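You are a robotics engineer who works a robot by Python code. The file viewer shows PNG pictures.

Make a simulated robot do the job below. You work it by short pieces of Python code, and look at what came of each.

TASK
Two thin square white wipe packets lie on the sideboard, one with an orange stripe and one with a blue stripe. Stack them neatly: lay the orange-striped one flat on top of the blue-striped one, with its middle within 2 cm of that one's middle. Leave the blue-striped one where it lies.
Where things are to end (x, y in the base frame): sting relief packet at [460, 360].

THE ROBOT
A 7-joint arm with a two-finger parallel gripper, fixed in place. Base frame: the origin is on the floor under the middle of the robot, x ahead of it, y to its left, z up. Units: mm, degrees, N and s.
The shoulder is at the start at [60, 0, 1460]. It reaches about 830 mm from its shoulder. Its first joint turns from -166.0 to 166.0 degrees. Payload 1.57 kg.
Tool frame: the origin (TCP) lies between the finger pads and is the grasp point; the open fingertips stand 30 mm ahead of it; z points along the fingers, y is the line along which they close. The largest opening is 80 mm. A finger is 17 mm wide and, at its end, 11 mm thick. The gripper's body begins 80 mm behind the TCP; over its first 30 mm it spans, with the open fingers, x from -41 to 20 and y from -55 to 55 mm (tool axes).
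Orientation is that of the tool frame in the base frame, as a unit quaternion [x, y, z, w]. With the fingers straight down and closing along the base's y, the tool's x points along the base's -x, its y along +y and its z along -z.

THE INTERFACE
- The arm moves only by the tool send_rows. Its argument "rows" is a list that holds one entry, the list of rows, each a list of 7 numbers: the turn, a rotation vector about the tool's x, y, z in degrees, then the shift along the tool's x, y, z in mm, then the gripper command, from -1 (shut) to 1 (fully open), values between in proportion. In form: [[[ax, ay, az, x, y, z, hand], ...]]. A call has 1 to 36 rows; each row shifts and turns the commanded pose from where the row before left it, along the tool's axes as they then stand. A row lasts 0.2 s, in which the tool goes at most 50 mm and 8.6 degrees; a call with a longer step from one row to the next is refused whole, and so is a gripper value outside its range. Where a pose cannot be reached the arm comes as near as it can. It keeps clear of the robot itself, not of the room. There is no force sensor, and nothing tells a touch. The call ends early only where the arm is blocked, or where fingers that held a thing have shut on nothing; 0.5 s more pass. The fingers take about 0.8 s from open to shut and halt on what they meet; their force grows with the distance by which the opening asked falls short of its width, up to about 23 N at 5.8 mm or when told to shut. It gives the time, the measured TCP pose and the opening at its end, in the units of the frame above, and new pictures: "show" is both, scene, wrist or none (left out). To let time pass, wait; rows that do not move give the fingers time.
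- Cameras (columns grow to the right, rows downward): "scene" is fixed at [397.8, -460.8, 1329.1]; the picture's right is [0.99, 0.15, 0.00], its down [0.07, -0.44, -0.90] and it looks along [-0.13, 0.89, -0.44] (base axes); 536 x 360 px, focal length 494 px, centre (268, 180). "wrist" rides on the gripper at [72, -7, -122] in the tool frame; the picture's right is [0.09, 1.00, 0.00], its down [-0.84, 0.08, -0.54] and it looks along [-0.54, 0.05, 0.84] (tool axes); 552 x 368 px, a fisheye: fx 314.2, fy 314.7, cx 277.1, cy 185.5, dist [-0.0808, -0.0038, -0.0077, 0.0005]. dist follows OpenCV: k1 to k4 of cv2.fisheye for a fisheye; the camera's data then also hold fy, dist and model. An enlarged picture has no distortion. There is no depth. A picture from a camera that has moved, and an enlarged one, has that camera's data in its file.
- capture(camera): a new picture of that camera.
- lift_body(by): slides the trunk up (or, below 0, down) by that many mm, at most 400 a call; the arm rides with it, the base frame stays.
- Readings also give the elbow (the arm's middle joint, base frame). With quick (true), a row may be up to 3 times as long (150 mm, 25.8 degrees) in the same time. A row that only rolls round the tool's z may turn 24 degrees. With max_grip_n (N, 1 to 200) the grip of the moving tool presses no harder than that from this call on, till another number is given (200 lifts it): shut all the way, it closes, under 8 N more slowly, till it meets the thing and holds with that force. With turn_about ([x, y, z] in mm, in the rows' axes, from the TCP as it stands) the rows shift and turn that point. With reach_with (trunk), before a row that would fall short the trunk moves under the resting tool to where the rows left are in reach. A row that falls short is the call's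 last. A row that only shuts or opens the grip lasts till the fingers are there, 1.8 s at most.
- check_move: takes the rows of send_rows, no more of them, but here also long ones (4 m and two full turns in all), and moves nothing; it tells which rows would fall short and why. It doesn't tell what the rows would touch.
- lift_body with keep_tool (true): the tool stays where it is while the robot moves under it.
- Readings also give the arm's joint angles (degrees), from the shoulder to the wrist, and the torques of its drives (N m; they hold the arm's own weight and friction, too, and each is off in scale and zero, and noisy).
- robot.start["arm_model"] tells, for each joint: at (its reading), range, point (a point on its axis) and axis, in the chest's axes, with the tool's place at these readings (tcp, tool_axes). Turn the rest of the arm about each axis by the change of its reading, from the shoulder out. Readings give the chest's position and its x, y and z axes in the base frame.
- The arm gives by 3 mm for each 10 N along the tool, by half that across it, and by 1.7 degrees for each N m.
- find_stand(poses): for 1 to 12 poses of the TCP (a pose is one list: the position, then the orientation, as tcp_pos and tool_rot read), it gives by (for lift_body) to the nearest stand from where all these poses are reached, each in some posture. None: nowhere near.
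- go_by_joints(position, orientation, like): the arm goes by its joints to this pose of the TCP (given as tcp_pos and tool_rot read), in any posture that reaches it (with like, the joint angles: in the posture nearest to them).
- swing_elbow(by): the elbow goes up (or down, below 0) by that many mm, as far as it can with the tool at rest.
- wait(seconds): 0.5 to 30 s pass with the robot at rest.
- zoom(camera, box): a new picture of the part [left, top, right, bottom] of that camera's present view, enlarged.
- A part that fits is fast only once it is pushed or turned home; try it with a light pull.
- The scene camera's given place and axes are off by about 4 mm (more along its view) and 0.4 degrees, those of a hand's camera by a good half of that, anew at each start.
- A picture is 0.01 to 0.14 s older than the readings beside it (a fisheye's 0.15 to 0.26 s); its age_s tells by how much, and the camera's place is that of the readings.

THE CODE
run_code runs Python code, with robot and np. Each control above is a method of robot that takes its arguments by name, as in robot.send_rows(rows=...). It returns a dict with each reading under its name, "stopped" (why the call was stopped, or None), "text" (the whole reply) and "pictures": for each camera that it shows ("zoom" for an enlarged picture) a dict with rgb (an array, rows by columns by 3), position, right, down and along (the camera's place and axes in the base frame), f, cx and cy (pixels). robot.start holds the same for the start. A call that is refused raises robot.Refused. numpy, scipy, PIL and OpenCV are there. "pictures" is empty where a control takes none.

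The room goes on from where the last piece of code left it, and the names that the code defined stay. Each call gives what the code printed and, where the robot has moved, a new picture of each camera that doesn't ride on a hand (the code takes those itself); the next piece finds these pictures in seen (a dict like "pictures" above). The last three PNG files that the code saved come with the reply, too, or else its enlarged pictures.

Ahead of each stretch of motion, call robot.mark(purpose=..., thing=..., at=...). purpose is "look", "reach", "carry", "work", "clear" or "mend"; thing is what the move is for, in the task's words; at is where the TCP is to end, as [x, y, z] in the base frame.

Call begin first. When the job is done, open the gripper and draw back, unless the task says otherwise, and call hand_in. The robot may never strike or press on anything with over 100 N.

Request:
begin()

```text
The code runs in /workdir/runs/start0.
clock: 0.0
tcp_pos: [493.5, 41.4, 1068.4]
tool_rot: [0.0, 1.0, 0.0, 0.0]
grip_width: 79.7
joint angles: [6.6, 24.6, -15.9, 90.2, 7.2, -113.8, 10.8]
joint torques: [0.41, 10.43, 0.31, 6.41, 0.04, 0.06, -0.05]
elbow: [211.8, -8.5, 1198.2]
trunk travel left (down, up): [-835.0, 155.0]
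chest position: [-0.0, -0.4, 1459.7]
chest axes: [[1.0, 0.0004, 0.0], [-0.0004, 1.0, 0.0], [0.0, 0.0, 1.0]]
at 0 s; pictures: scene
```

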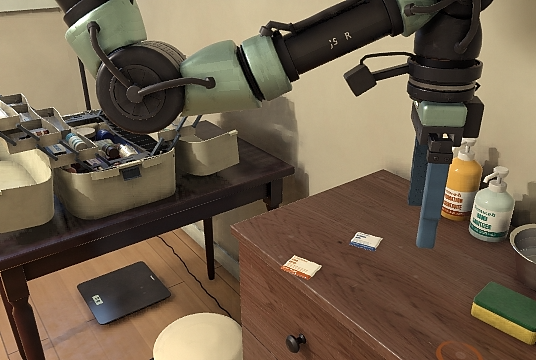

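```python
from PIL import Image
print(robot.start.keys())
print(robot.start['arm_model'])
s=robot.capture(camera='scene'); w=robot.capture(camera='wrist')
print(w['text'])
for k,v in w['pictures']['wrist'].items():
    if k!='rgb': print(k,v)
for k,v in s['pictures']['scene'].items():
    if k!='rgb': print(k,v)
Image.fromarray(w['pictures']['wrist']['rgb']).resize((1104,736),Image.LANCZOS).save('w.png')
Image.fromarray(s['pictures']['scene']['rgb']).resize((1072,720),Image.LANCZOS).save('s.png')
z=robot.zoom(camera='scene',box=[265,210,400,300])
Image.fromarray(z['pictures']['zoom']['rgb']).save('z.png')
for k,v in z['pictures']['zoom'].items():
    if k!='rgb': print(k,v)
print(z['pictures']['zoom']['rgb'].shape)
```

```text
dict_keys(['stopped', 'text', 'clock', 'tcp_pos', 'tool_rot', 'grip_width', 'joint angles', 'joint torques', 'elbow', 'trunk travel left (down, up)', 'chest position', 'chest axes', 'pictures', 'arm_model'])
{'at': [6.6, 24.61, -15.94, 90.2, 7.17, -113.81, 10.84], 'range': [[-164.0, 164.0], [-66.0, 124.0], [-147.0, 147.0], [2.0, 147.0], [-164.0, 164.0], [-115.0, 115.0], [-172.0, 172.0]], 'point': [[60.0, 0.0, 90.0], [60.0, 0.0, 0.0], [97.2, -4.3, -81.8], [211.3, -9.1, -260.6], [310.2, 6.0, -249.4], [493.5, 41.2, -167.0], [493.5, 41.2, -237.0]], 'axis': [[0.0, 0.0, -1.0], [-0.1149, -0.9934, 0.0], [0.4137, -0.0479, -0.9092], [0.1375, -0.9839, 0.1144], [0.8985, 0.1725, 0.4036], [0.1885, -0.9821, 0.0002], [0.0, -0.0002, -1.0]], 'slides': [False, False, False, False, False, False, False], 'tcp': [493.5, 41.1, -392.0], 'tool_axes': [[-1.0, -0.0004, 0.0], [-0.0004, 1.0, -0.0002], [0.0, -0.0002, -1.0]]}
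taken
position [ 421.2   34.8 1190.2]
right [-9.170e-02  9.958e-01 -8.000e-04]
down [0.8374 0.0775 0.5412]
along [ 0.5389  0.049  -0.8409]
f 314.2
cx 277.1
cy 185.5
fy 314.7
dist [-0.0808 -0.0038 -0.0077  0.0005]
model fisheye
age_s 0.18
position [ 397.8 -460.8 1329.1]
right [0.9888 0.1492 0.    ]
down [ 0.0663 -0.4392 -0.896 ]
along [-0.1337  0.8859 -0.4441]
f 494.5
cx 268.0
cy 180.0
age_s 0.086
position [ 397.8 -460.8 1329.1]
right [0.9888 0.1492 0.    ]
down [ 0.0663 -0.4392 -0.896 ]
along [-0.1337  0.8859 -0.4441]
f 1963.5
cx 11.9
cy -117.8
age_s 0.086
(360, 536, 3)
at 0 s; pictures: w.png, s.png, z.png
```

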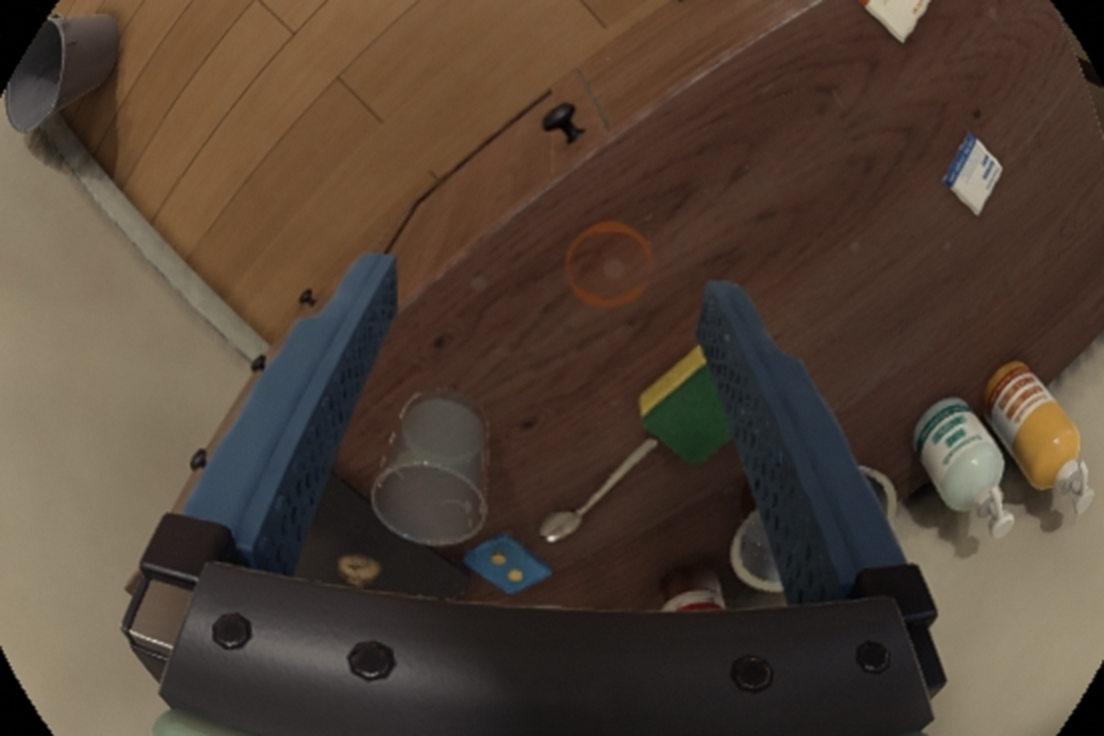

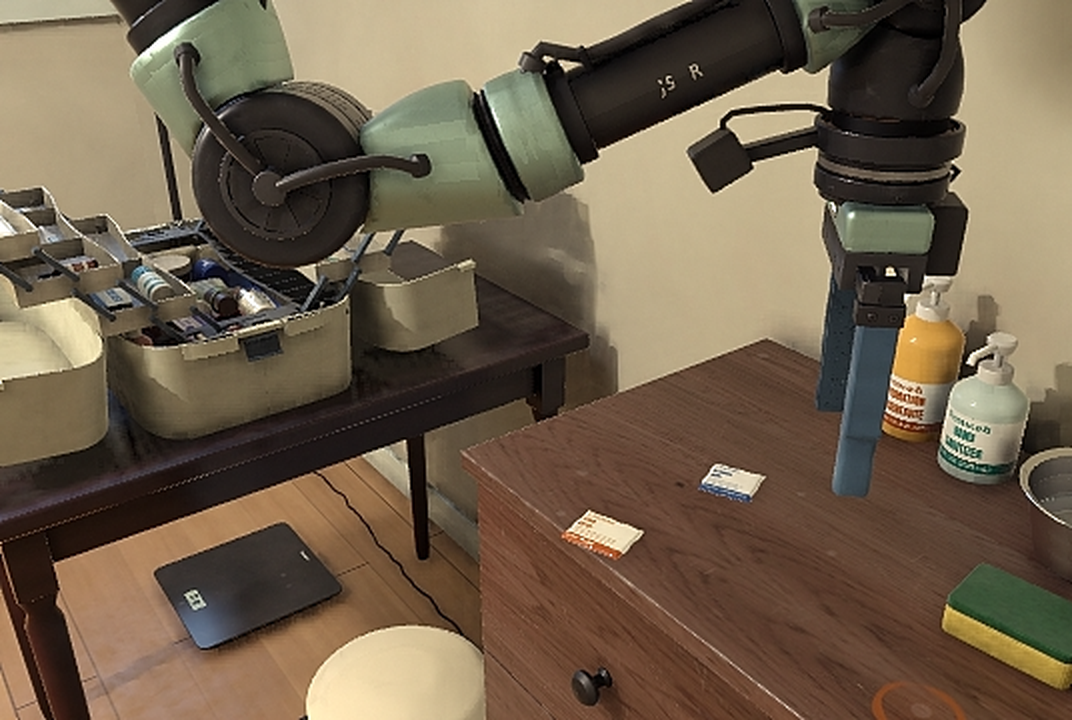

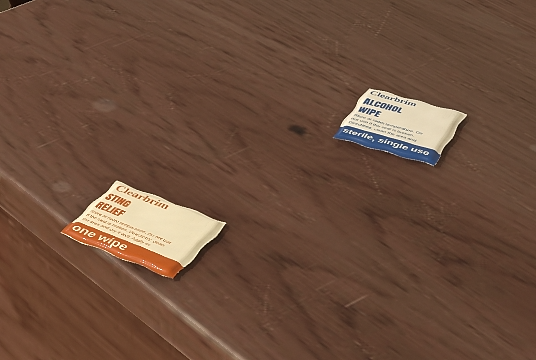

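```python
import cv2
from scipy.spatial.transform import Rotation as R
def sv(p,n,s=2):
    a=p['rgb']; Image.fromarray(a).resize((a.shape[1]*s,a.shape[0]*s),Image.LANCZOS).save(n)
def zm(cam,box): return robot.zoom(camera=cam,box=box)['pictures']['zoom']
zo=zm('scene',[272,247,332,287]); zb=zm('scene',[336,221,396,261])
zw=zm('wrist',[400,0,552,120])
sv(zo,'zo.png');sv(zb,'zb.png');sv(zw,'zw.png')
for z in (zo,zb,zw): print({k:v for k,v in z.items() if k!='rgb'},z['rgb'].shape)
S0=s['pictures']['scene'];W0=w['pictures']['wrist']
```

```text
{'position': array([ 397.8, -460.8, 1329.1]), 'right': array([0.9888, 0.1492, 0.    ]), 'down': array([ 0.0663, -0.4392, -0.896 ]), 'along': array([-0.1337,  0.8859, -0.4441]), 'f': 4417.9, 'cx': -35.7, 'cy': -597.2, 'age_s': 0.086} (360, 536, 3)
{'position': array([ 397.8, -460.8, 1329.1]), 'right': array([0.9888, 0.1492, 0.    ]), 'down': array([ 0.0663, -0.4392, -0.896 ]), 'along': array([-0.1337,  0.8859, -0.4441]), 'f': 4417.9, 'cx': -607.5, 'cy': -364.9, 'age_s': 0.086} (360, 536, 3)
{'position': array([ 421.2,   34.8, 1190.2]), 'right': array([-9.170e-02,  9.958e-01, -8.000e-04]), 'down': array([0.8374, 0.0775, 0.5412]), 'along': array([ 0.5389,  0.049 , -0.8409]), 'f': 287.9, 'cx': -65.6, 'cy': 617.1, 'age_s': 0.18} (552, 552, 3)
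at 0 s; pictures: zo.png, zb.png, zw.png
```

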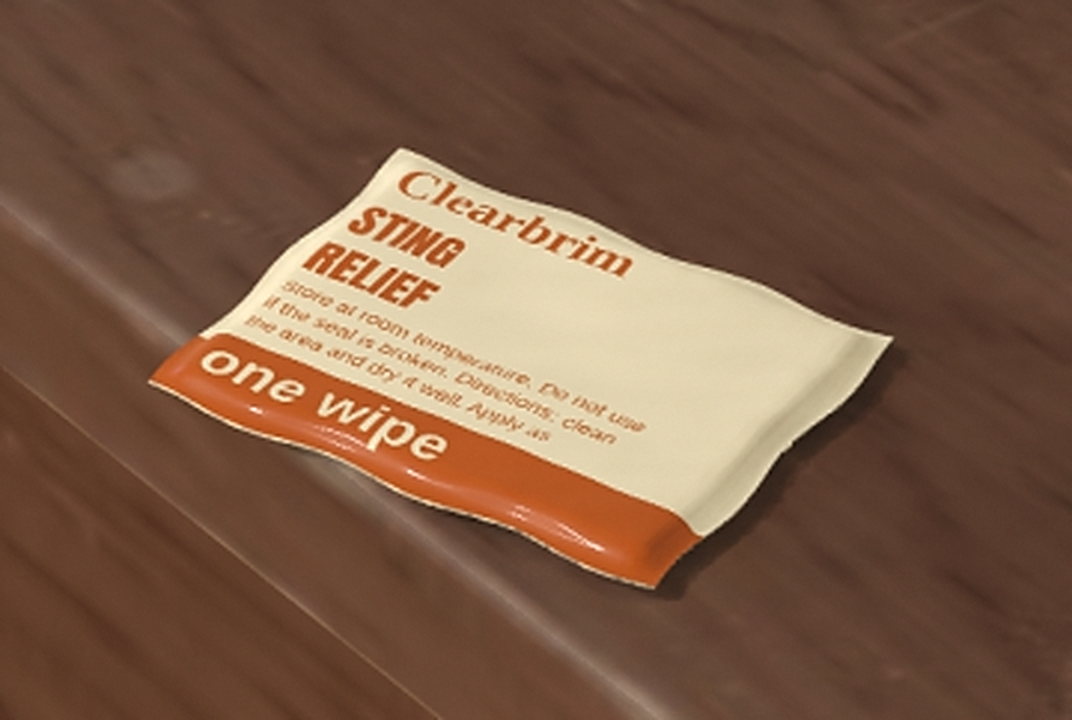

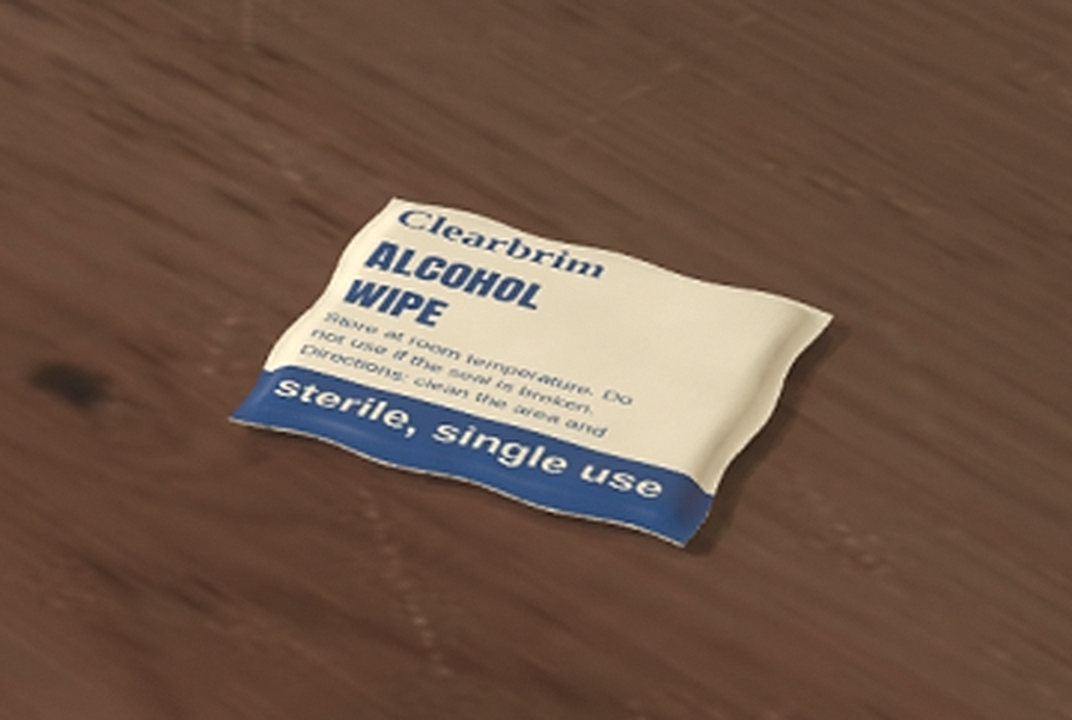

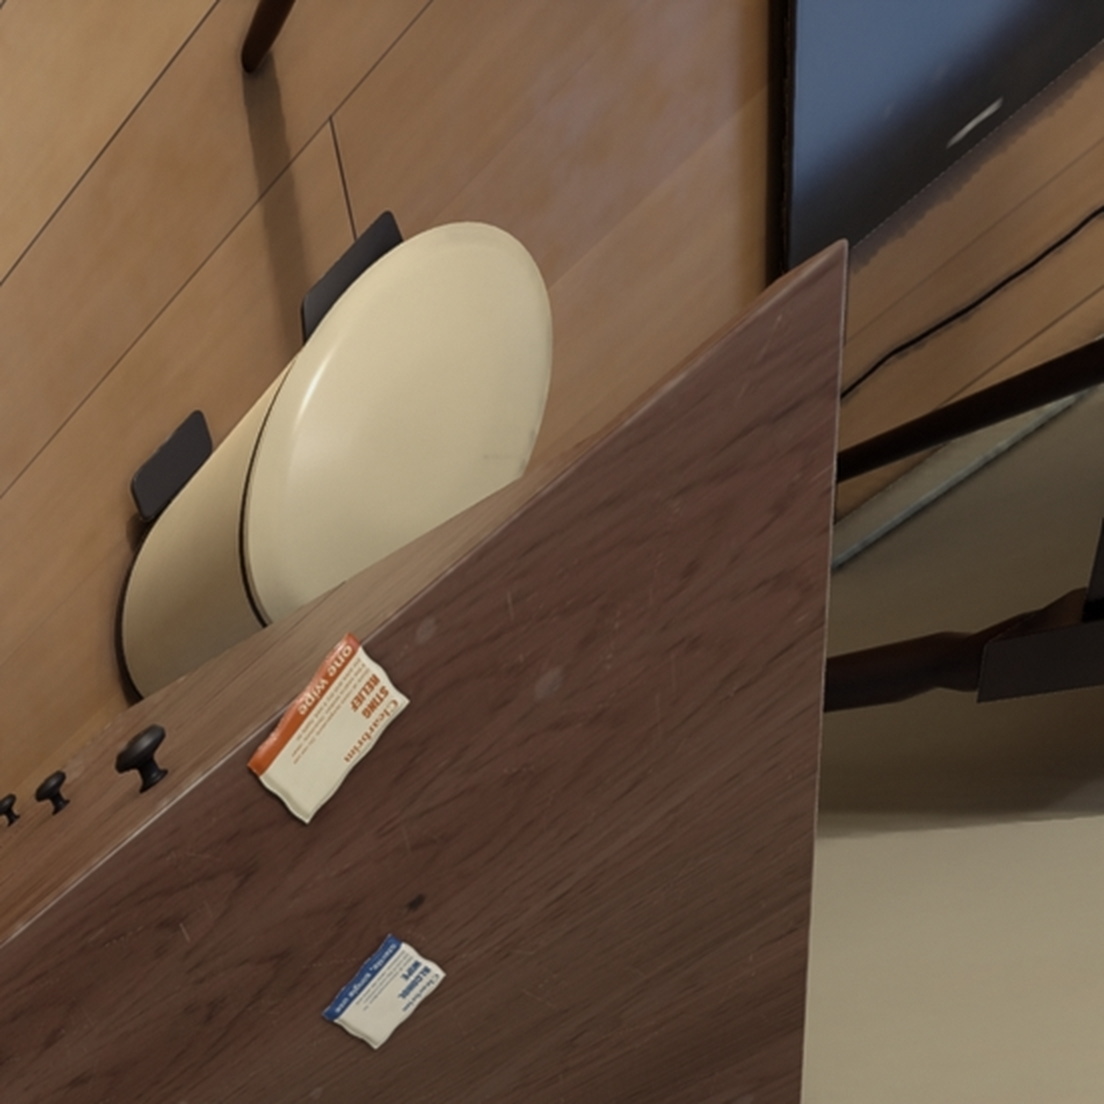

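```python
def ray(p,u,v):
    if p.get('model')=='fisheye':
        K=np.array([[p['f'],0,p['cx']],[0,p['fy'],p['cy']],[0,0,1.]])
        x,y=cv2.fisheye.undistortPoints(np.array([[[u,v]]],float),K,np.array(p['dist'],float))[0,0]
    else: x=(u-p['cx'])/p['f'];y=(v-p['cy'])/p['f']
    d=x*p['right']+y*p['down']+p['along']
    return np.array(p['position']),d/np.linalg.norm(d)
def tri(rs):
    A=0;b=0
    for o,d in rs:
        M=np.eye(3)-np.outer(d,d);A=A+M;b=b+M@o
    P=np.linalg.solve(A,b)
    return P,[np.linalg.norm(np.cross(P-o,d)) for o,d in rs]
def onz(r,z):
    o,d=r;return o+d*(z-o[2])/d[2]
def proj(p,P):
    q=np.array(P)-p['position'];x,y,z=q@p['right'],q@p['down'],q@p['along']
    if p.get('model')=='fisheye':
        K=np.array([[p['f'],0,p['cx']],[0,p['fy'],p['cy']],[0,0,1.]])
        return cv2.fisheye.distortPoints(np.array([[[x/z,y/z]]]),K,np.array(p['dist'],float))[0,0]
    return np.array([p['cx']+p['f']*x/z,p['cy']+p['f']*y/z])
np.set_printoptions(precision=1,suppress=True)
# TL, TR, BR, BL of print
so=[(400,149),(893,337),(656,588),(149,383)]; wo=[(410,701),(306,823),(248,766),(349,633)]
sb=[(392,198),(833,316),(684,546),(230,419)]; wb=[(445,974),(376,1048),(322,1016),(391,935)]
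CO=[];CB=[]
for C,zz,ss,ww in ((CO,zo,so,wo),(CB,zb,sb,wb)):
    for a,b in zip(ss,ww):
        P,e=tri([ray(zz,a[0]/2,a[1]/2),ray(zw,b[0]/2,b[1]/2)]);C.append(P);print(P,np.array(e))
    C=np.array(C);print('c',C.mean(0),[np.linalg.norm(C[i]-C[(i+1)%4]) for i in range(4)])
    d=(C[1]-C[0]+C[2]-C[3]);print(np.degrees(np.arctan2(d[1],d[0])))
    d=(C[0]-C[3]+C[1]-C[2]);print(np.degrees(np.arctan2(d[1],d[0])))
print('knot',tri([ray(zb,68/2,384/2),ray(zw,416/2,902/2)]))
print('spot',tri([ray(zo,148/2,175/2),ray(zw,426/2,631/2)]))
print('corner',tri([ray(S0,463/2,451/2),ray(zw,845/2,241/2)]))
```

```text
[329.5 302.4 795. ] [3.2 3.2]
[382.5 275.1 795.8] [2.6 2.6]
[361.7 231.9 795.3] [2.9 2.9]
[308.9 257.7 795.6] [3.1 3.1]
c [345.6 266.8 795.4] [np.float64(59.66501879982285), np.float64(47.88991162276929), np.float64(58.79850560735626), np.float64(49.21862229264139)]
-26.634730475785055
64.79417015105632
[448.7 406.1 791. ] [2.2 2.2]
[497.  390.  789.8] [2. 2.]
[479.6 341.9 790.3] [1.3 1.3]
[430.8 359.2 790.5] [2.2 2.2]
c [464.  374.3 790.4] [np.float64(50.979776409738186), np.float64(51.18261895788411), np.float64(51.76348966460665), np.float64(50.23321668252193)]
-18.936507043595796
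69.57883622211949
knot (array([412.9, 363.5, 790.7]), [np.float64(2.566699641842048), np.float64(2.5666996418419257)])
spot (array([304.1, 295.7, 793.8]), [np.float64(2.999178405987756), np.float64(2.999178405987828)])
corner (array([191.7, 385.2, 798.5]), [np.float64(4.072659274166026), np.float64(4.072659274166036)])
at 0 s; pictures: none, as the robot has not moved
```

```python
zf=zm('scene',[375,185,475,252]); sv(zf,'zf.png')
zf2=zm('wrist',[150,105,230,185]); sv(zf2,'zf2.png')
zf3=zm('wrist',[325,120,405,200]); sv(zf3,'zf3.png')
for z in (zf,zf2,zf3): print({k:v for k,v in z.items() if k in('f','cx','cy')},z['rgb'].shape)
for Z in (795,800):
    print(Z,[onz(ray(zo,a/2,b/2),Z) for a,b in [(0,203),(660,715),(0,368),(440,718)]])
    print([onz(ray(zo,a/2,b/2),Z+2) for a,b in so]); print([onz(ray(zb,a/2,b/2),Z+2) for a,b in sb])
def Rdown(yaw): return R.from_euler('z',yaw,degrees=True)*R.from_quat([0,1,0,0])
for yaw in (-26,64,-116):
    poses=[[345,262,830]+list(Rdown(yaw).as_quat()),[345,262,900]+list(Rdown(yaw).as_quat()),[462,365,870]+list(Rdown(yaw+7).as_quat()),[462,365,830]+list(Rdown(yaw+7).as_quat())]
    print(yaw,robot.find_stand(poses=poses)['text'])
```

```text
{'f': 2650.8, 'cx': -573.5, 'cy': -26.4} (360, 536, 3)
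{'f': 1856.4, 'cx': 832.8, 'cy': 540.9} (552, 552, 3)
{'f': 1882.1, 'cx': -290.2, 'cy': 444.5} (552, 552, 3)
795 [array([292.7, 284.7, 795. ]), array([366.4, 212. , 795. ]), array([296.8, 256.7, 795. ]), array([345.8, 208.4, 795. ])]
[array([332.8, 297.5, 797. ]), array([385.1, 272.5, 797. ]), array([364.7, 228.6, 797. ]), array([312.2, 253.8, 797. ])]
[array([450.3, 396.3, 797. ]), array([497.7, 379.2, 797. ]), array([479.8, 332.1, 797. ]), array([432.6, 349. , 797. ])]
800 [array([293.7, 277.7, 800. ]), array([366.7, 205.7, 800. ]), array([297.7, 250. , 800. ]), array([346.3, 202.2, 800. ])]
[array([333.4, 290.4, 802. ]), array([385.2, 265.6, 802. ]), array([365. , 222.1, 802. ]), array([313. , 247.1, 802. ])]
[array([449.8, 388.3, 802. ]), array([496.8, 371.3, 802. ]), array([479. , 324.6, 802. ]), array([432.2, 341.4, 802. ])]
-26 by: -400.0
64 by: -400.0
-116 by: -400.0
at 0 s; pictures: scene, zf.png, zf2.png, zf3.png
```

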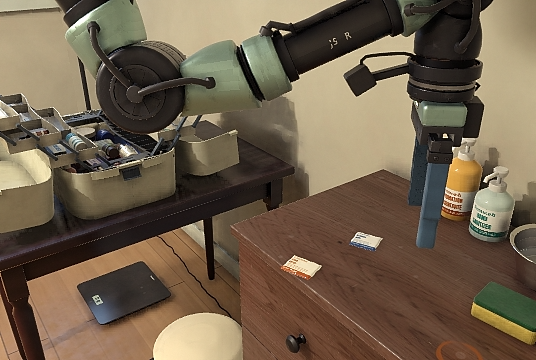

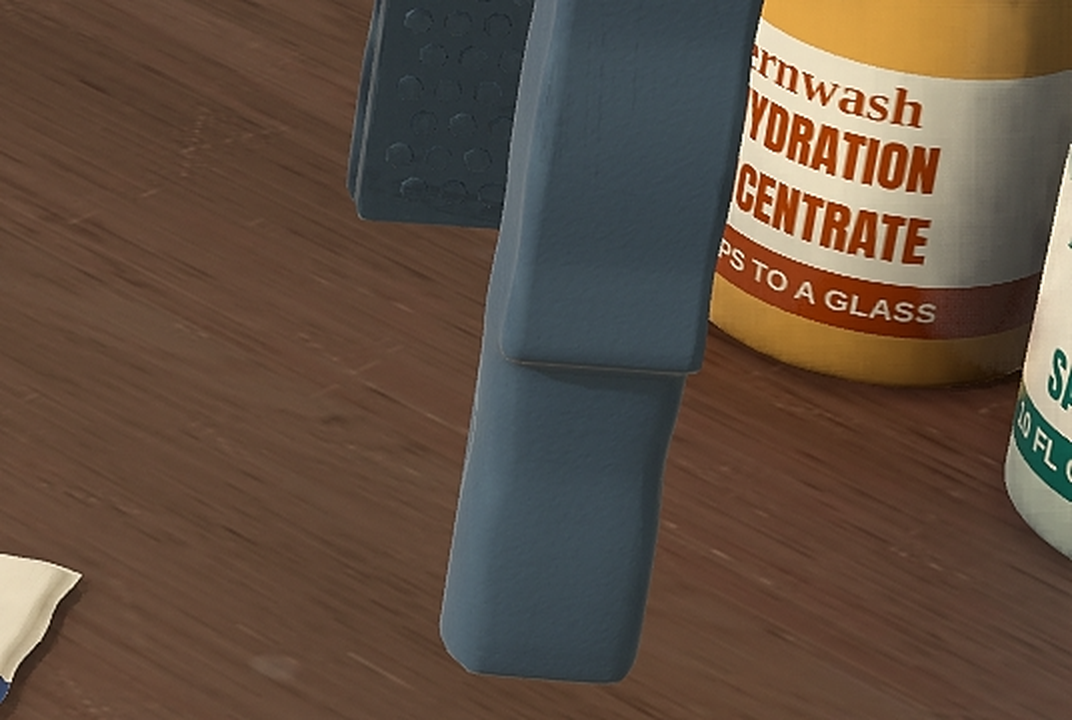

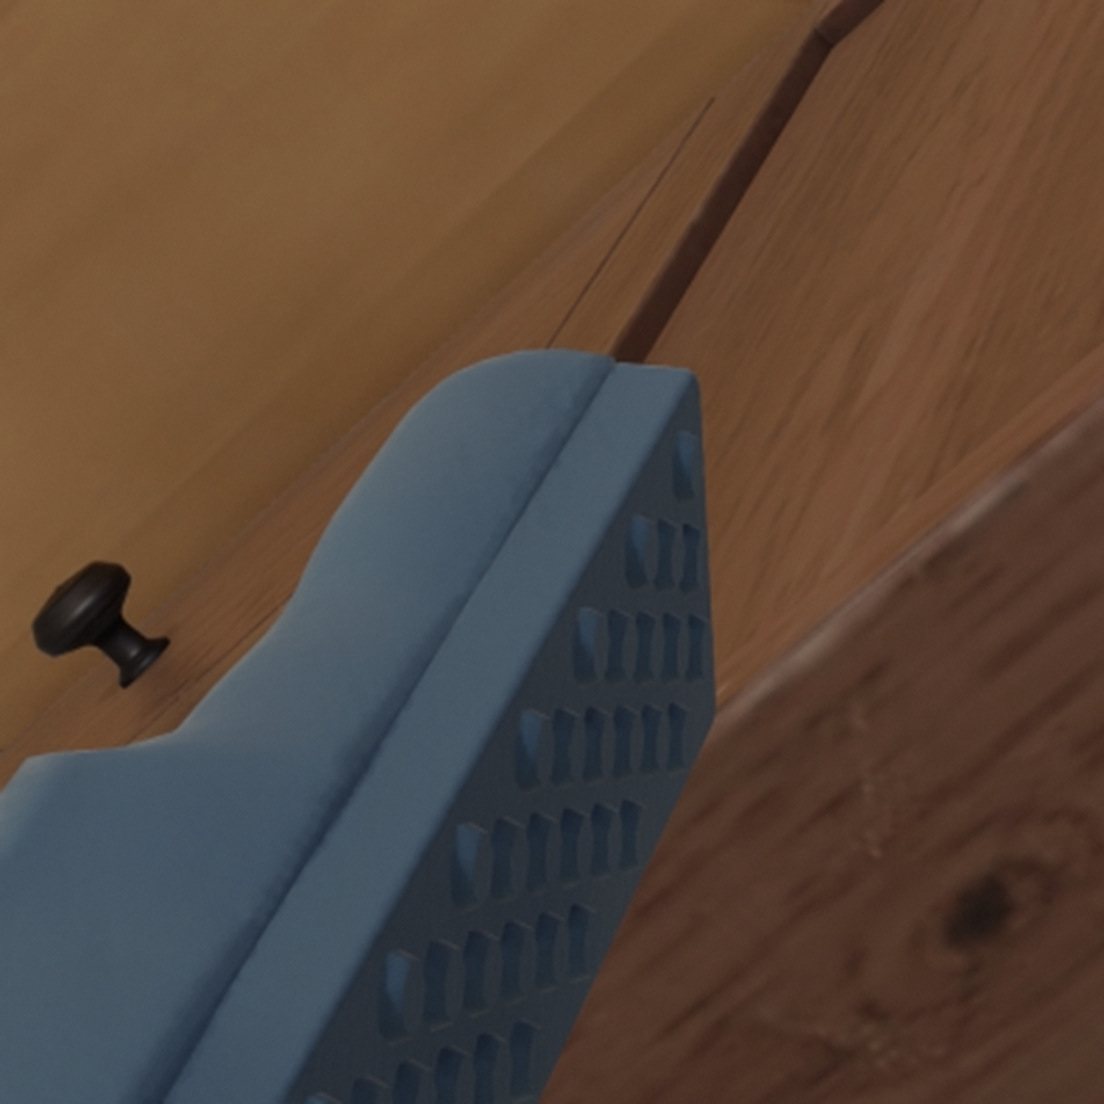

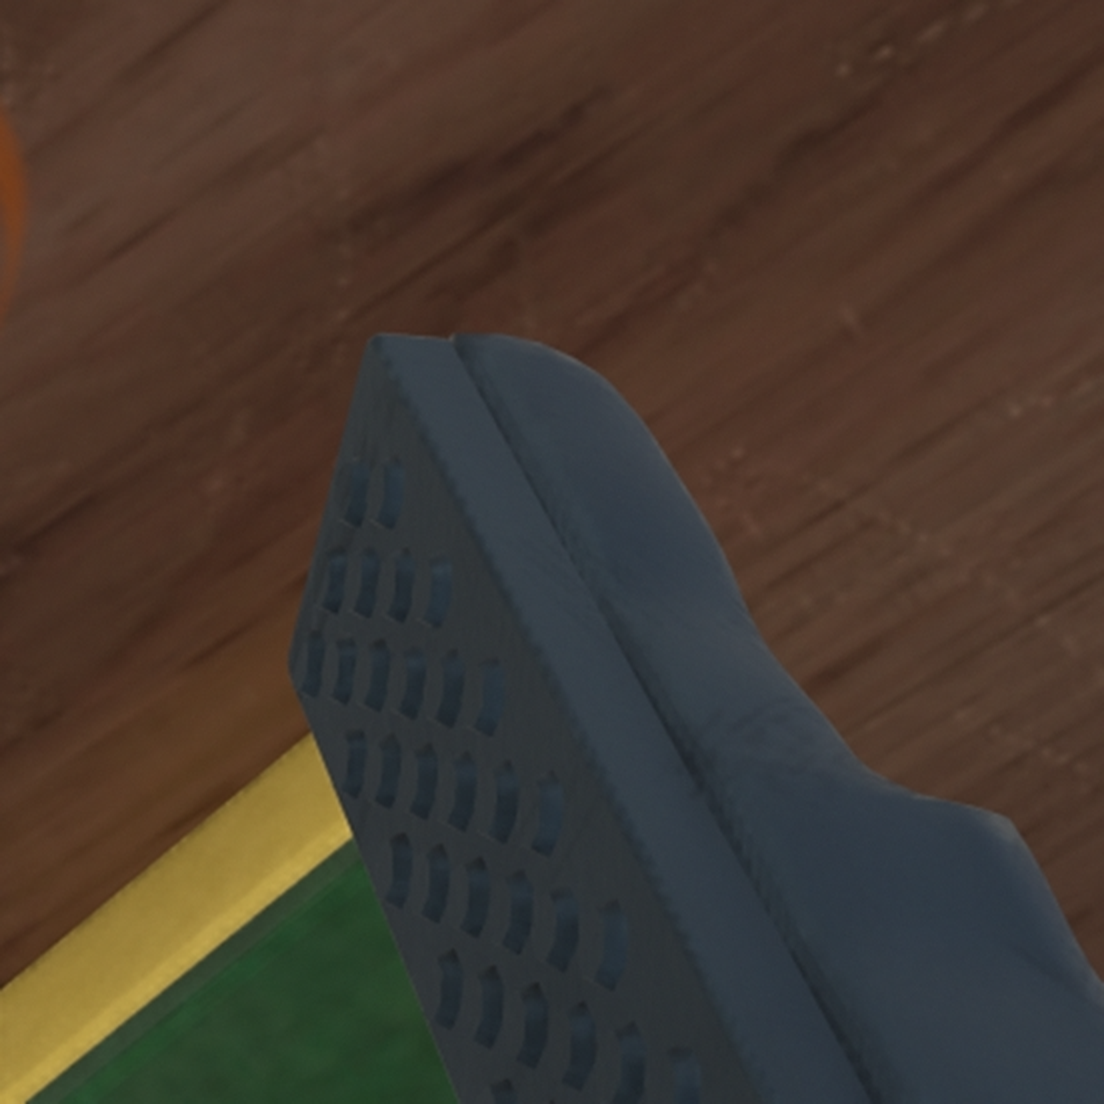

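```python
from scipy.optimize import least_squares
am=robot.start['arm_model']
q0=np.array(am['at']);pts=np.array(am['point']);ax=np.array(am['axis']);rg=np.array(am['range'])
def fk(q):
    Rm=np.eye(3);t=np.zeros(3);el=None
    for i in range(7):
        Ri=R.from_rotvec(ax[i]/np.linalg.norm(ax[i])*np.radians(q[i]-q0[i])).as_matrix()
        t=t+Rm@(pts[i]-Ri@pts[i]);Rm=Rm@Ri
        if i==3: el=Rm@pts[3]+t
    return Rm@np.array(am['tcp'])+t,Rm@np.array(am['tool_axes']).T,el
def ik(P,Rt,cz,qi):
    def f(q):
        p,r,_=fk(q);return np.r_[p+[0,0,cz]-P,300*R.from_matrix(r.T@Rt.as_matrix()).as_rotvec(),0.02*(q-qi)]
    o=least_squares(f,np.clip(qi,rg[:,0]+.1,rg[:,1]-.1),bounds=(rg[:,0],rg[:,1]));return o.x,np.linalg.norm(o.fun[:6]),fk(o.x)[2]+[0,0,cz]
for by in (0,-100,-150,-200,-250,-300,-350,-400):
    q=q0.copy();print(by)
    for P,yw in (([493.5,41.4,1068],0),([345,262,1068],64),([345,262,900],64),([345,262,825],64),([462,365,870],71),([462,365,828],71)):
        q,e,el=ik(np.array(P),Rdown(yw),1459.7+by,q);print('  ',P,q,round(e,1),el)
```

```text
0
   [493.5, 41.4, 1068] [   6.6   24.6  -15.9   90.2    7.2 -113.9   10.9] 0.0 [ 211.4   -9.  1199.2]
   [345, 262, 1068] [   2.2   23.7  -55.9  102.8   21.5 -115.    -3.2] 0.0 [ 196.7   19.7 1191.7]
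   [345, 262, 900] [  1.6  18.3 -59.5  75.4  15.7 -85.1  -8.7] 0.0 [ 169.2   23.1 1179.7]
   [345, 262, 825] [ -9.2  23.3 -57.7  53.2  21.2 -67.6  -7.8] 0.0 [ 187.6   46.6 1190.6]
   [462, 365, 870] [-37.5  50.9 -42.7  11.5  37.2 -55.6 -24.3] 43.7 [ 243.3  166.5 1287.8]
   [462, 365, 828] [-37.   47.7 -45.5  11.5  38.8 -50.3 -23.7] 65.5 [ 235.5  159.4 1273.5]
-100
   [493.5, 41.4, 1068] [  37.7   51.5  -64.    97.7   51.  -115.    41.7] 0.0 [ 268.9 -127.3 1183.5]
   [345, 262, 1068] [  10.9   53.5  -75.   110.2   57.9 -113.6   23.5] 0.0 [ 306.7  -17.8 1187.4]
   [345, 262, 900] [ 16.3  43.3 -92.6  94.2  43.3 -91.3  14.6] 0.0 [ 264.9  -28.3 1140.4]
   [345, 262, 825] [ 13.3  39.3 -95.1  80.9  39.9 -79.8  10.8] 0.0 [ 249.9  -13.9 1126. ]
   [462, 365, 870] [-35.4  61.7 -71.   13.   65.1 -66.5 -22.2] 0.9 [ 262.5  179.  1226.1]
   [462, 365, 828] [-35.9  58.4 -72.9  11.5  66.5 -60.6 -22.5] 17.3 [ 253.7  175.9 1209.9]
-150
   [493.5, 41.4, 1068] [  38.7   61.8  -66.4   99.    63.  -115.    48.1] 0.0 [ 288.  -147.3 1178.6]
   [345, 262, 1068] [  10.1   63.9  -74.   111.6   69.8 -113.    29.6] 0.0 [ 333.9  -19.4 1185.2]
   [345, 262, 900] [ 15.8  52.8 -94.2 100.9  52.7 -93.2  21.4] 0.0 [ 296.7  -35.6 1126.4]
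   [345, 262, 825] [ 14.8  48.  -99.3  90.3  47.6 -83.3  17.7] 0.0 [ 280.   -27.2 1105.3]
   [462, 365, 870] [-20.7  63.6 -80.8  40.5  65.7 -75.8  -8.9] 0.0 [ 302.8  123.6 1180.5]
   [462, 365, 828] [-30.4  62.  -78.3  21.9  68.4 -68.3 -17.5] 0.0 [ 275.9  160.8 1174.1]
-200
   [493.5, 41.4, 1068] [  38.8   71.1  -66.5   98.7   73.2 -115.    52.2] 0.0 [ 301.7 -158.6 1174.1]
   [345, 262, 1068] [   9.2   73.1  -71.6  111.3   80.  -112.7   33.3] 0.0 [ 350.7  -18.2 1181.8]
   [345, 262, 900] [ 15.   60.9 -92.9 105.9  61.2 -95.2  26.4] 0.0 [ 320.3  -38.2 1112.5]
   [345, 262, 825] [ 15.   55.8 -99.8  97.7  54.7 -86.3  23. ] 0.0 [ 304.5  -34.5 1086.7]
   [462, 365, 870] [-15.6  68.4 -83.9  51.1  69.3 -81.1  -3.8] 0.0 [ 321.6  104.3 1152. ]
   [462, 365, 828] [-19.5  65.3 -84.3  42.6  68.9 -75.8  -7.5] 0.0 [ 308.1  119.7 1137.2]
-250
   [493.5, 41.4, 1068] [  38.5   80.   -65.7   96.9   82.2 -115.    54.5] 0.0 [ 310.  -163.7 1169.9]
   [345, 262, 1068] [   8.5   81.8  -68.8  109.4   89.1 -112.7   35.2] 0.0 [ 359.3  -16.3 1177.8]
   [345, 262, 900] [ 14.   68.5 -90.1 109.4  69.5 -96.9  30.1] 0.0 [ 338.   -38.3 1099.4]
   [345, 262, 825] [ 14.7  63.  -98.3 103.6  61.9 -89.   27.2] 0.0 [ 324.2  -38.2 1069.7]
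   [462, 365, 870] [-12.9  73.6 -85.   57.6  73.5 -85.4  -0.6] 0.0 [ 334.6   93.6 1127.6]
   [462, 365, 828] [-15.   70.2 -86.4  52.4  72.1 -80.8  -2.8] 0.0 [ 325.5  102.2 1110. ]
-300
   [493.5, 41.4, 1068] [  38.2   88.8  -65.    93.4   90.3 -115.    55. ] 0.0 [ 312.9 -164.  1166. ]
   [345, 262, 1068] [   8.    90.3  -66.2  106.    97.3 -112.7   35.5] 0.0 [ 360.8  -14.4 1173.6]
   [345, 262, 900] [ 13.2  75.9 -86.6 111.3  78.  -98.2  32.8] 0.0 [ 350.5  -37.2 1088.4]
   [345, 262, 825] [ 14.1  70.2 -95.5 107.8  69.5 -91.1  30.5] 0.0 [ 340.   -39.4 1055.1]
   [462, 365, 870] [-11.4  79.2 -85.2  61.4  78.2 -89.1   1.5] 0.0 [ 343.3   88.  1106.1]
   [462, 365, 828] [-12.5  75.6 -87.1  58.4  76.2 -84.9   0.1] 0.0 [ 337.5   92.4 1086.6]
-350
   [493.5, 41.4, 1068] [  37.8   97.7  -65.    88.4   97.7 -115.    54. ] 0.0 [ 310.4 -159.4 1162.4]
   [345, 262, 1068] [   7.8   98.9  -64.4  101.   104.7 -112.9   34.3] 0.0 [ 355.3  -12.7 1169.1]
   [345, 262, 900] [ 12.6  83.7 -82.9 111.6  86.7 -98.9  34.3] 0.0 [ 357.9  -35.9 1080.5]
   [345, 262, 825] [ 13.6  77.7 -92.2 110.5  77.7 -92.3  32.9] 0.0 [ 351.7  -39.4 1044.4]
   [462, 365, 870] [-10.8  85.2 -85.1  63.   83.5 -92.2   2.6] 0.0 [ 348.1   85.9 1087.1]
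   [462, 365, 828] [-11.2  81.5 -87.4  61.8  81.2 -88.3   1.9] 0.0 [ 345.3   87.3 1066.5]
-400
   [493.5, 41.4, 1068] [  37.3  107.   -66.3   81.5  104.9 -115.    51.2] 0.0 [ 302.3 -149.4 1159.1]
   [345, 262, 1068] [   7.7  107.9  -63.9   94.4  111.6 -113.2   31.4] 0.0 [ 342.5  -10.8 1164.5]
   [345, 262, 900] [ 12.4  92.4 -80.  110.3  95.7 -98.6  34.5] 0.0 [ 358.9  -35.4 1077.2]
   [345, 262, 825] [ 13.2  86.1 -89.1 111.6  86.7 -92.3  34.3] 0.0 [ 358.3  -39.  1039.6]
   [462, 365, 870] [-11.   91.7 -85.6  62.6  89.5 -94.7   2.6] 0.0 [ 348.5   86.6 1070.8]
   [462, 365, 828] [-10.7  87.9 -87.9  63.1  87.2 -90.9   2.8] 0.0 [ 348.9   85.5 1049.7]
at 0 s; pictures: none, as the robot has not moved
```

```python
for P,yw in (([345,262,1068],64),([345,262,900],64),([345,262,825],64),([462,365,870],71),([462,365,828],71),([493.5,41.4,1068],0)):
    print(P,robot.find_stand(poses=[list(P)+list(Rdown(yw).as_quat())])['text'])
def mkrows(P0,R0,poses):
    rows=[];P=np.array(P0,float);Rc=R0
    for Pn,Rn,g in poses:
        rows.append([*np.degrees((Rc.inv()*Rn).as_rotvec()),*Rc.inv().apply(np.array(Pn)-P),g]);P=np.array(Pn,float);Rc=Rn
    return [[[float(x) for x in r] for r in rows]]
P0=np.array(robot.start['tcp_pos']);R0=R.from_quat(robot.start['tool_rot'])
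print(robot.check_move(rows=mkrows(P0,R0,[([345,262,900],Rdown(64),1),([345,262,825],Rdown(64),1),([345,262,860],Rdown(64),1),([462,365,860],Rdown(71),1),([462,365,828],Rdown(71),1)]))['text'])
print(robot.check_move(rows=mkrows(P0,R0,[([345,262,1068],Rdown(64),1)]))['text'])
```

```text
[345, 262, 1068] by: 0.0
[345, 262, 900] by: -100.0
[345, 262, 825] by: -200.0
[462, 365, 870] by: -300.0
[462, 365, 828] by: -400.0
[493.5, 41.4, 1068] by: 0.0
would fall short: row 4, 5 (row 4: the arm is stretched; short by 69.0 mm and 3.0 degrees; the last pose is in reach with the trunk moved by -150.0 mm; with reach_with the robot looks for a place from which the rows are in reach)
every row is in reach
at 0 s; pictures: scene
```

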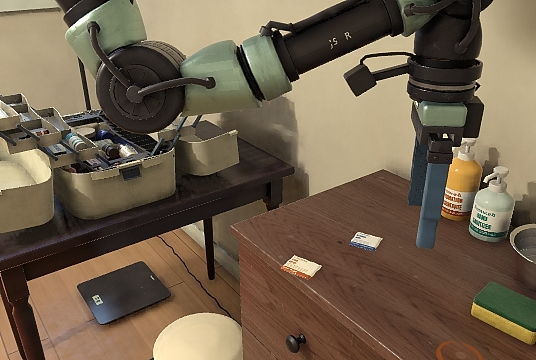

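```python
def tiles(cam,boxes): return [zm(cam,b) for b in boxes]
T_scene=tiles('scene',[[x,y,x+120,y+80] for x in (230,340) for y in (195,265)])
T_w0=tiles('wrist',[[420,0,510,70],[450,40,530,120],[380,50,470,140],[330,0,430,90]])
pose0=(P0.copy(),R0)
def smooth(n):
    t=np.arange(1,n+1)/n; return t*t*(3-2*t)
Pa=np.array([347,264,1068.4]); n=10
poses=[(P0+(Pa-P0)*u,Rdown(63.5*u),1) for u in smooth(n)]
rows=mkrows(P0,R0,poses); print(np.array(rows[0]))
c=robot.check_move(rows=rows)['text'];print(c)
if 'every row' in c:
    robot.mark(purpose='reach',thing='orange-striped packet',at=[347,264,825])
    r=robot.send_rows(rows=rows,show='wrist');print(r['text'])
    W1=r['pictures']['wrist'];sv(W1,'w.png')
```

```text
[[ 0.   0.  -1.8  4.1  6.2  0.   1. ]
 [ 0.   0.  -4.8 10.6 17.3  0.   1. ]
 [ 0.   0.  -7.1 13.4 26.7  0.   1. ]
 [ 0.   0.  -8.6 12.2 34.1  0.   1. ]
 [ 0.   0.  -9.4  7.5 38.7  0.   1. ]
 [ 0.   0.  -9.4  1.1 39.4  0.   1. ]
 [ 0.   0.  -8.6 -4.9 35.9  0.   1. ]
 [ 0.   0.  -7.1 -8.4 28.6  0.   1. ]
 [ 0.   0.  -4.8 -8.1 18.6  0.   1. ]
 [ 0.   0.  -1.8 -3.5  6.6  0.   1. ]]
every row is in reach
Traceback (most recent call last):
  File "code7", line 13, in <module>
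    r=robot.send_rows(rows=rows,show='wrist');print(r['text'])
Refused: row 5 steps farther than a row can; nothing moved
at 0 s; pictures: scene, 029_zoom.png, 030_zoom.png, 031_zoom.png
```

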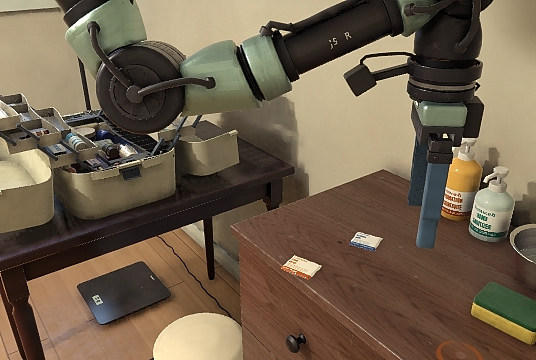

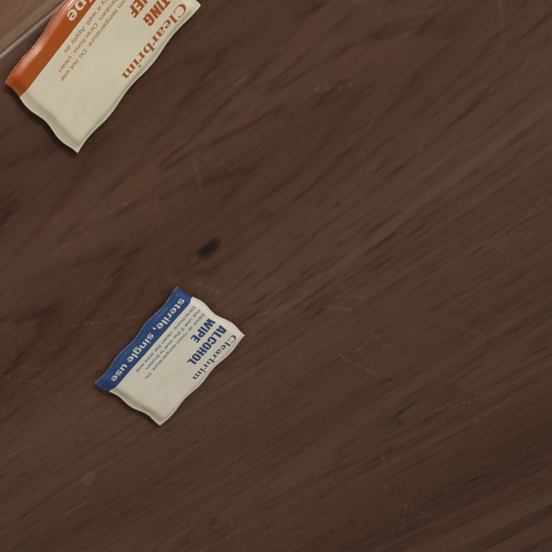

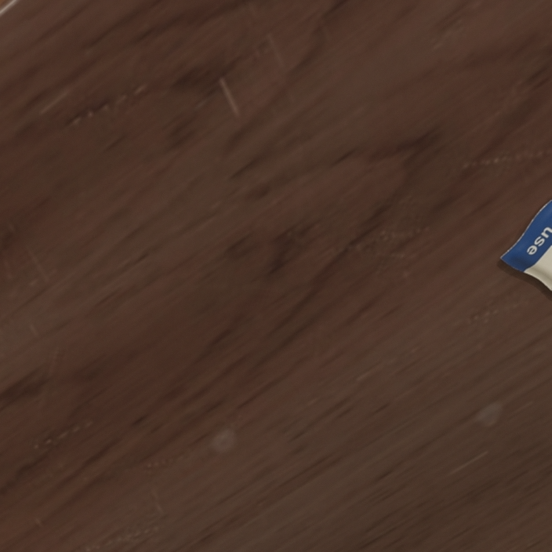

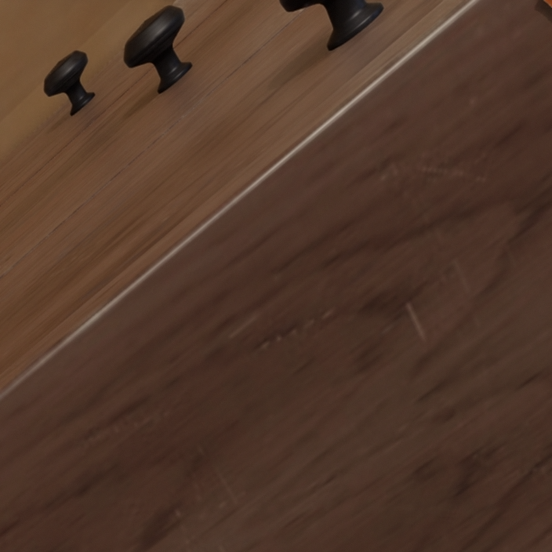

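```python
poses=[(P0+(Pa-P0)*u,Rdown(63.5*u),1) for u in smooth(12)]
rows=mkrows(P0,R0,poses)
robot.mark(purpose='reach',thing='orange-striped packet',at=[347,264,825])
r=robot.send_rows(rows=rows,show='wrist');print(r['text'])
W1=robot.capture(camera='wrist')['pictures']['wrist'];sv(W1,'w.png')
r1=r
def zat(W,P,h,cam='wrist'):
    u,v=proj(W,P); return zm(cam,[int(u-h),int(v-h),int(u+h),int(v+h)])
z1o=zat(W1,[347,264,797],42);z1b=zat(W1,[464,366,797],42)
sv(z1o,'zo.png');sv(z1b,'zb.png')
```

```text
clock: 2.8
tcp_pos: [346.2, 263.6, 1066.9]
tool_rot: [-0.529, 0.849, -0.001, -0.001]
grip_width: 79.7
joint angles: [4.7, 26.3, -60.4, 102.0, 24.9, -113.8, -0.4]
joint torques: [0.85, 7.2, 1.61, 6.3, 0.02, 0.13, -0.11]
elbow: [207.4, 13.2, 1200.4]
joints allow a turn about the tool's z of: [170.0, -200.0]
trunk travel left (down, up): [-835.0, 155.0]
chest position: [-0.0, -0.3, 1459.4]
chest axes: [[1.0, 0.0, 0.0], [0.0, 1.0, -0.0001], [0.0, 0.0001, 1.0]]
at 3 s; pictures: scene, w.png, zo.png, zb.png
```

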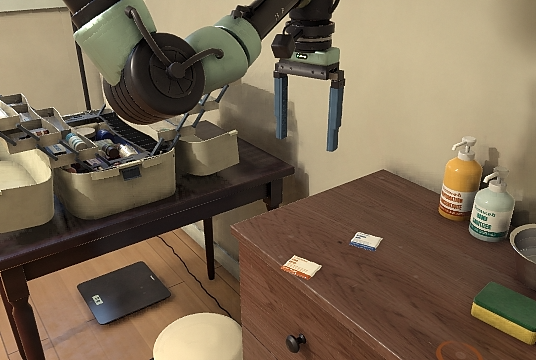

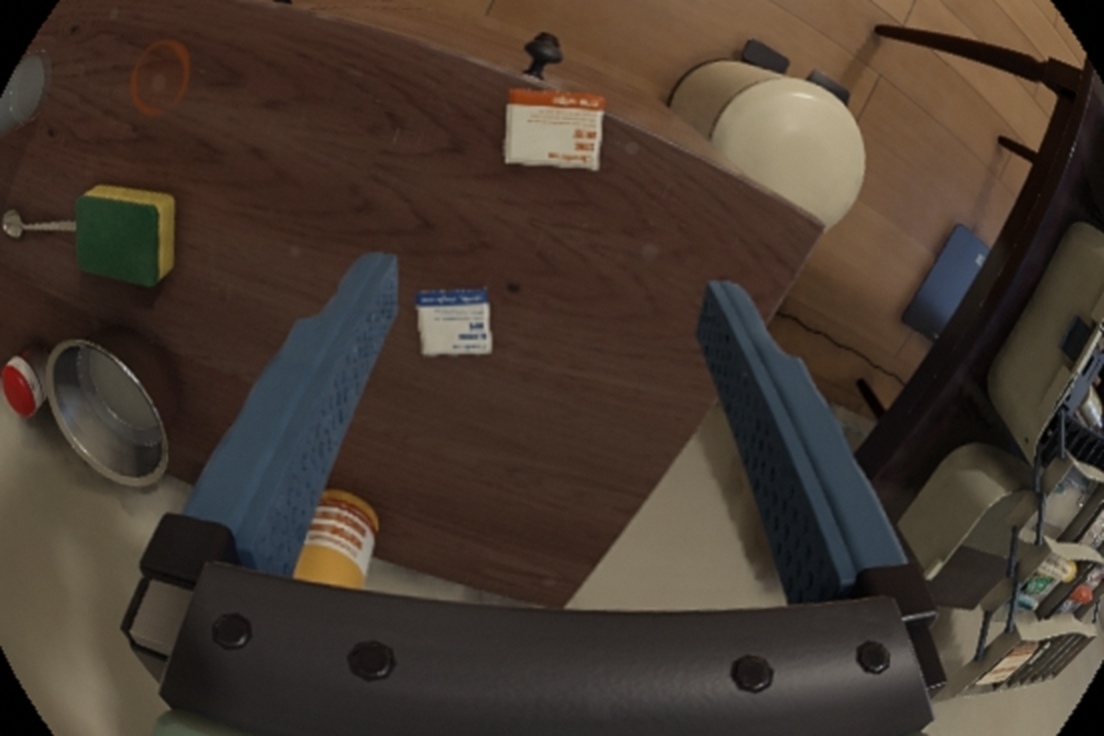

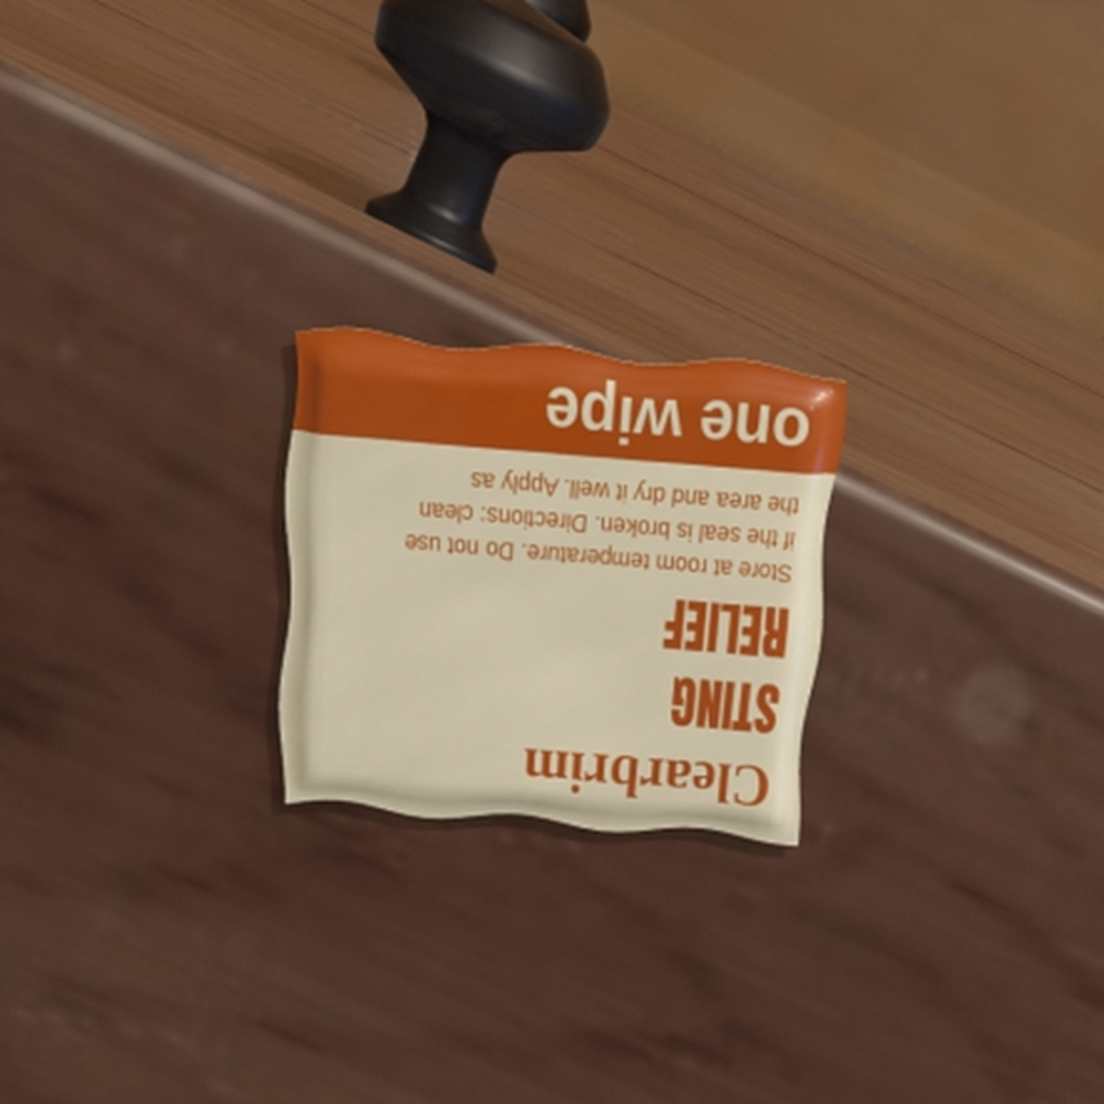

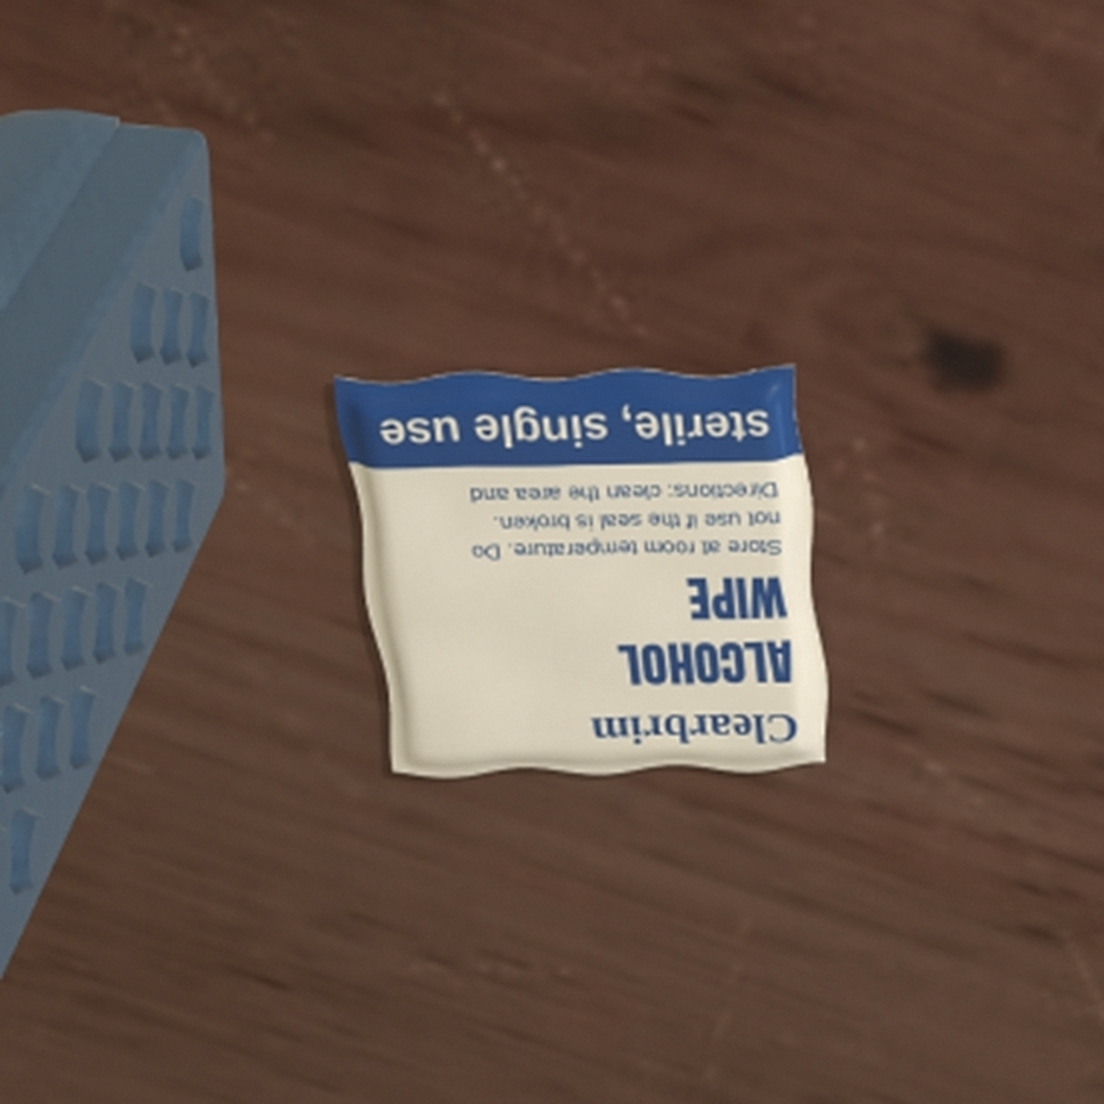

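```python
o1=[(798,845),(285,802),(296,331),(847,381)];b1=[(826,761),(393,771),(334,376),(795,364)]
for zz,ss,ww,z1,l1 in ((zo,so,wo,z1o,o1),(zb,sb,wb,z1b,b1)):
    for a,b,c in zip(ss,ww,l1):
        ra,rb,rc=ray(zz,a[0]/2,a[1]/2),ray(zw,b[0]/2,b[1]/2),ray(z1,c[0]/2,c[1]/2)
        print(*[f"{P} {np.array(e)}" for P,e in (tri([ra,rc]),tri([rb,rc]),tri([ra,rb,rc]))])
T_w1=[z1o,z1b]+tiles('wrist',[[160,30,250,120],[290,55,380,145],[230,70,320,160]])
zf1=zm('scene',[255,85,363,157]);sv(zf1,'zf.png')
print(r1['tcp_pos'],r1['tool_rot'])
```

```text
[331.3 298.5 796.1] [1.4 1.4] [329.5 295.2 807.6] [0.3 0.3] [330.1 298.5 798.4] [3.2 3.5 0.8]
[384.3 272.6 796.7] [0.8 0.8] [381.5 270.3 805.3] [0.8 0.8] [382.9 272.5 798.3] [2.5 3.  0.6]
[363.8 228.  797.3] [0.9 0.9] [361.3 226.7 807.7] [0.6 0.6] [362.3 228.5 799. ] [2.8 3.4 0.9]
[310.7 253.7 796.9] [1.4 1.4] [309.5 251.8 808.1] [0.2 0.2] [309.6 254.2 798.9] [3.2 3.5 0.9]
[449.9 400.9 793.8] [0.7 0.7] [446.  395.8 802.5] [0.4 0.4] [448.5 400.3 795.4] [2.2 2.6 0.6]
[498.  383.3 794.3] [0.2 0.2] [493.1 378.4 803.3] [0.7 0.7] [496.4 383.  795.6] [2.  2.8 0.9]
[479.8 334.5 795.2] [0.3 0.3] [476.3 331.6 803.5] [0.1 0.1] [478.8 335.  796.3] [1.6 2.4 0.9]
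[431.9 351.9 794.7] [0.8 0.8] [428.2 347.7 804.9] [0. 0.] [430.6 352.  796.4] [2.4 3.  0.9]
[346.2, 263.6, 1066.9] [-0.529, 0.849, -0.001, -0.001]
at 3 s; pictures: zf.png
```

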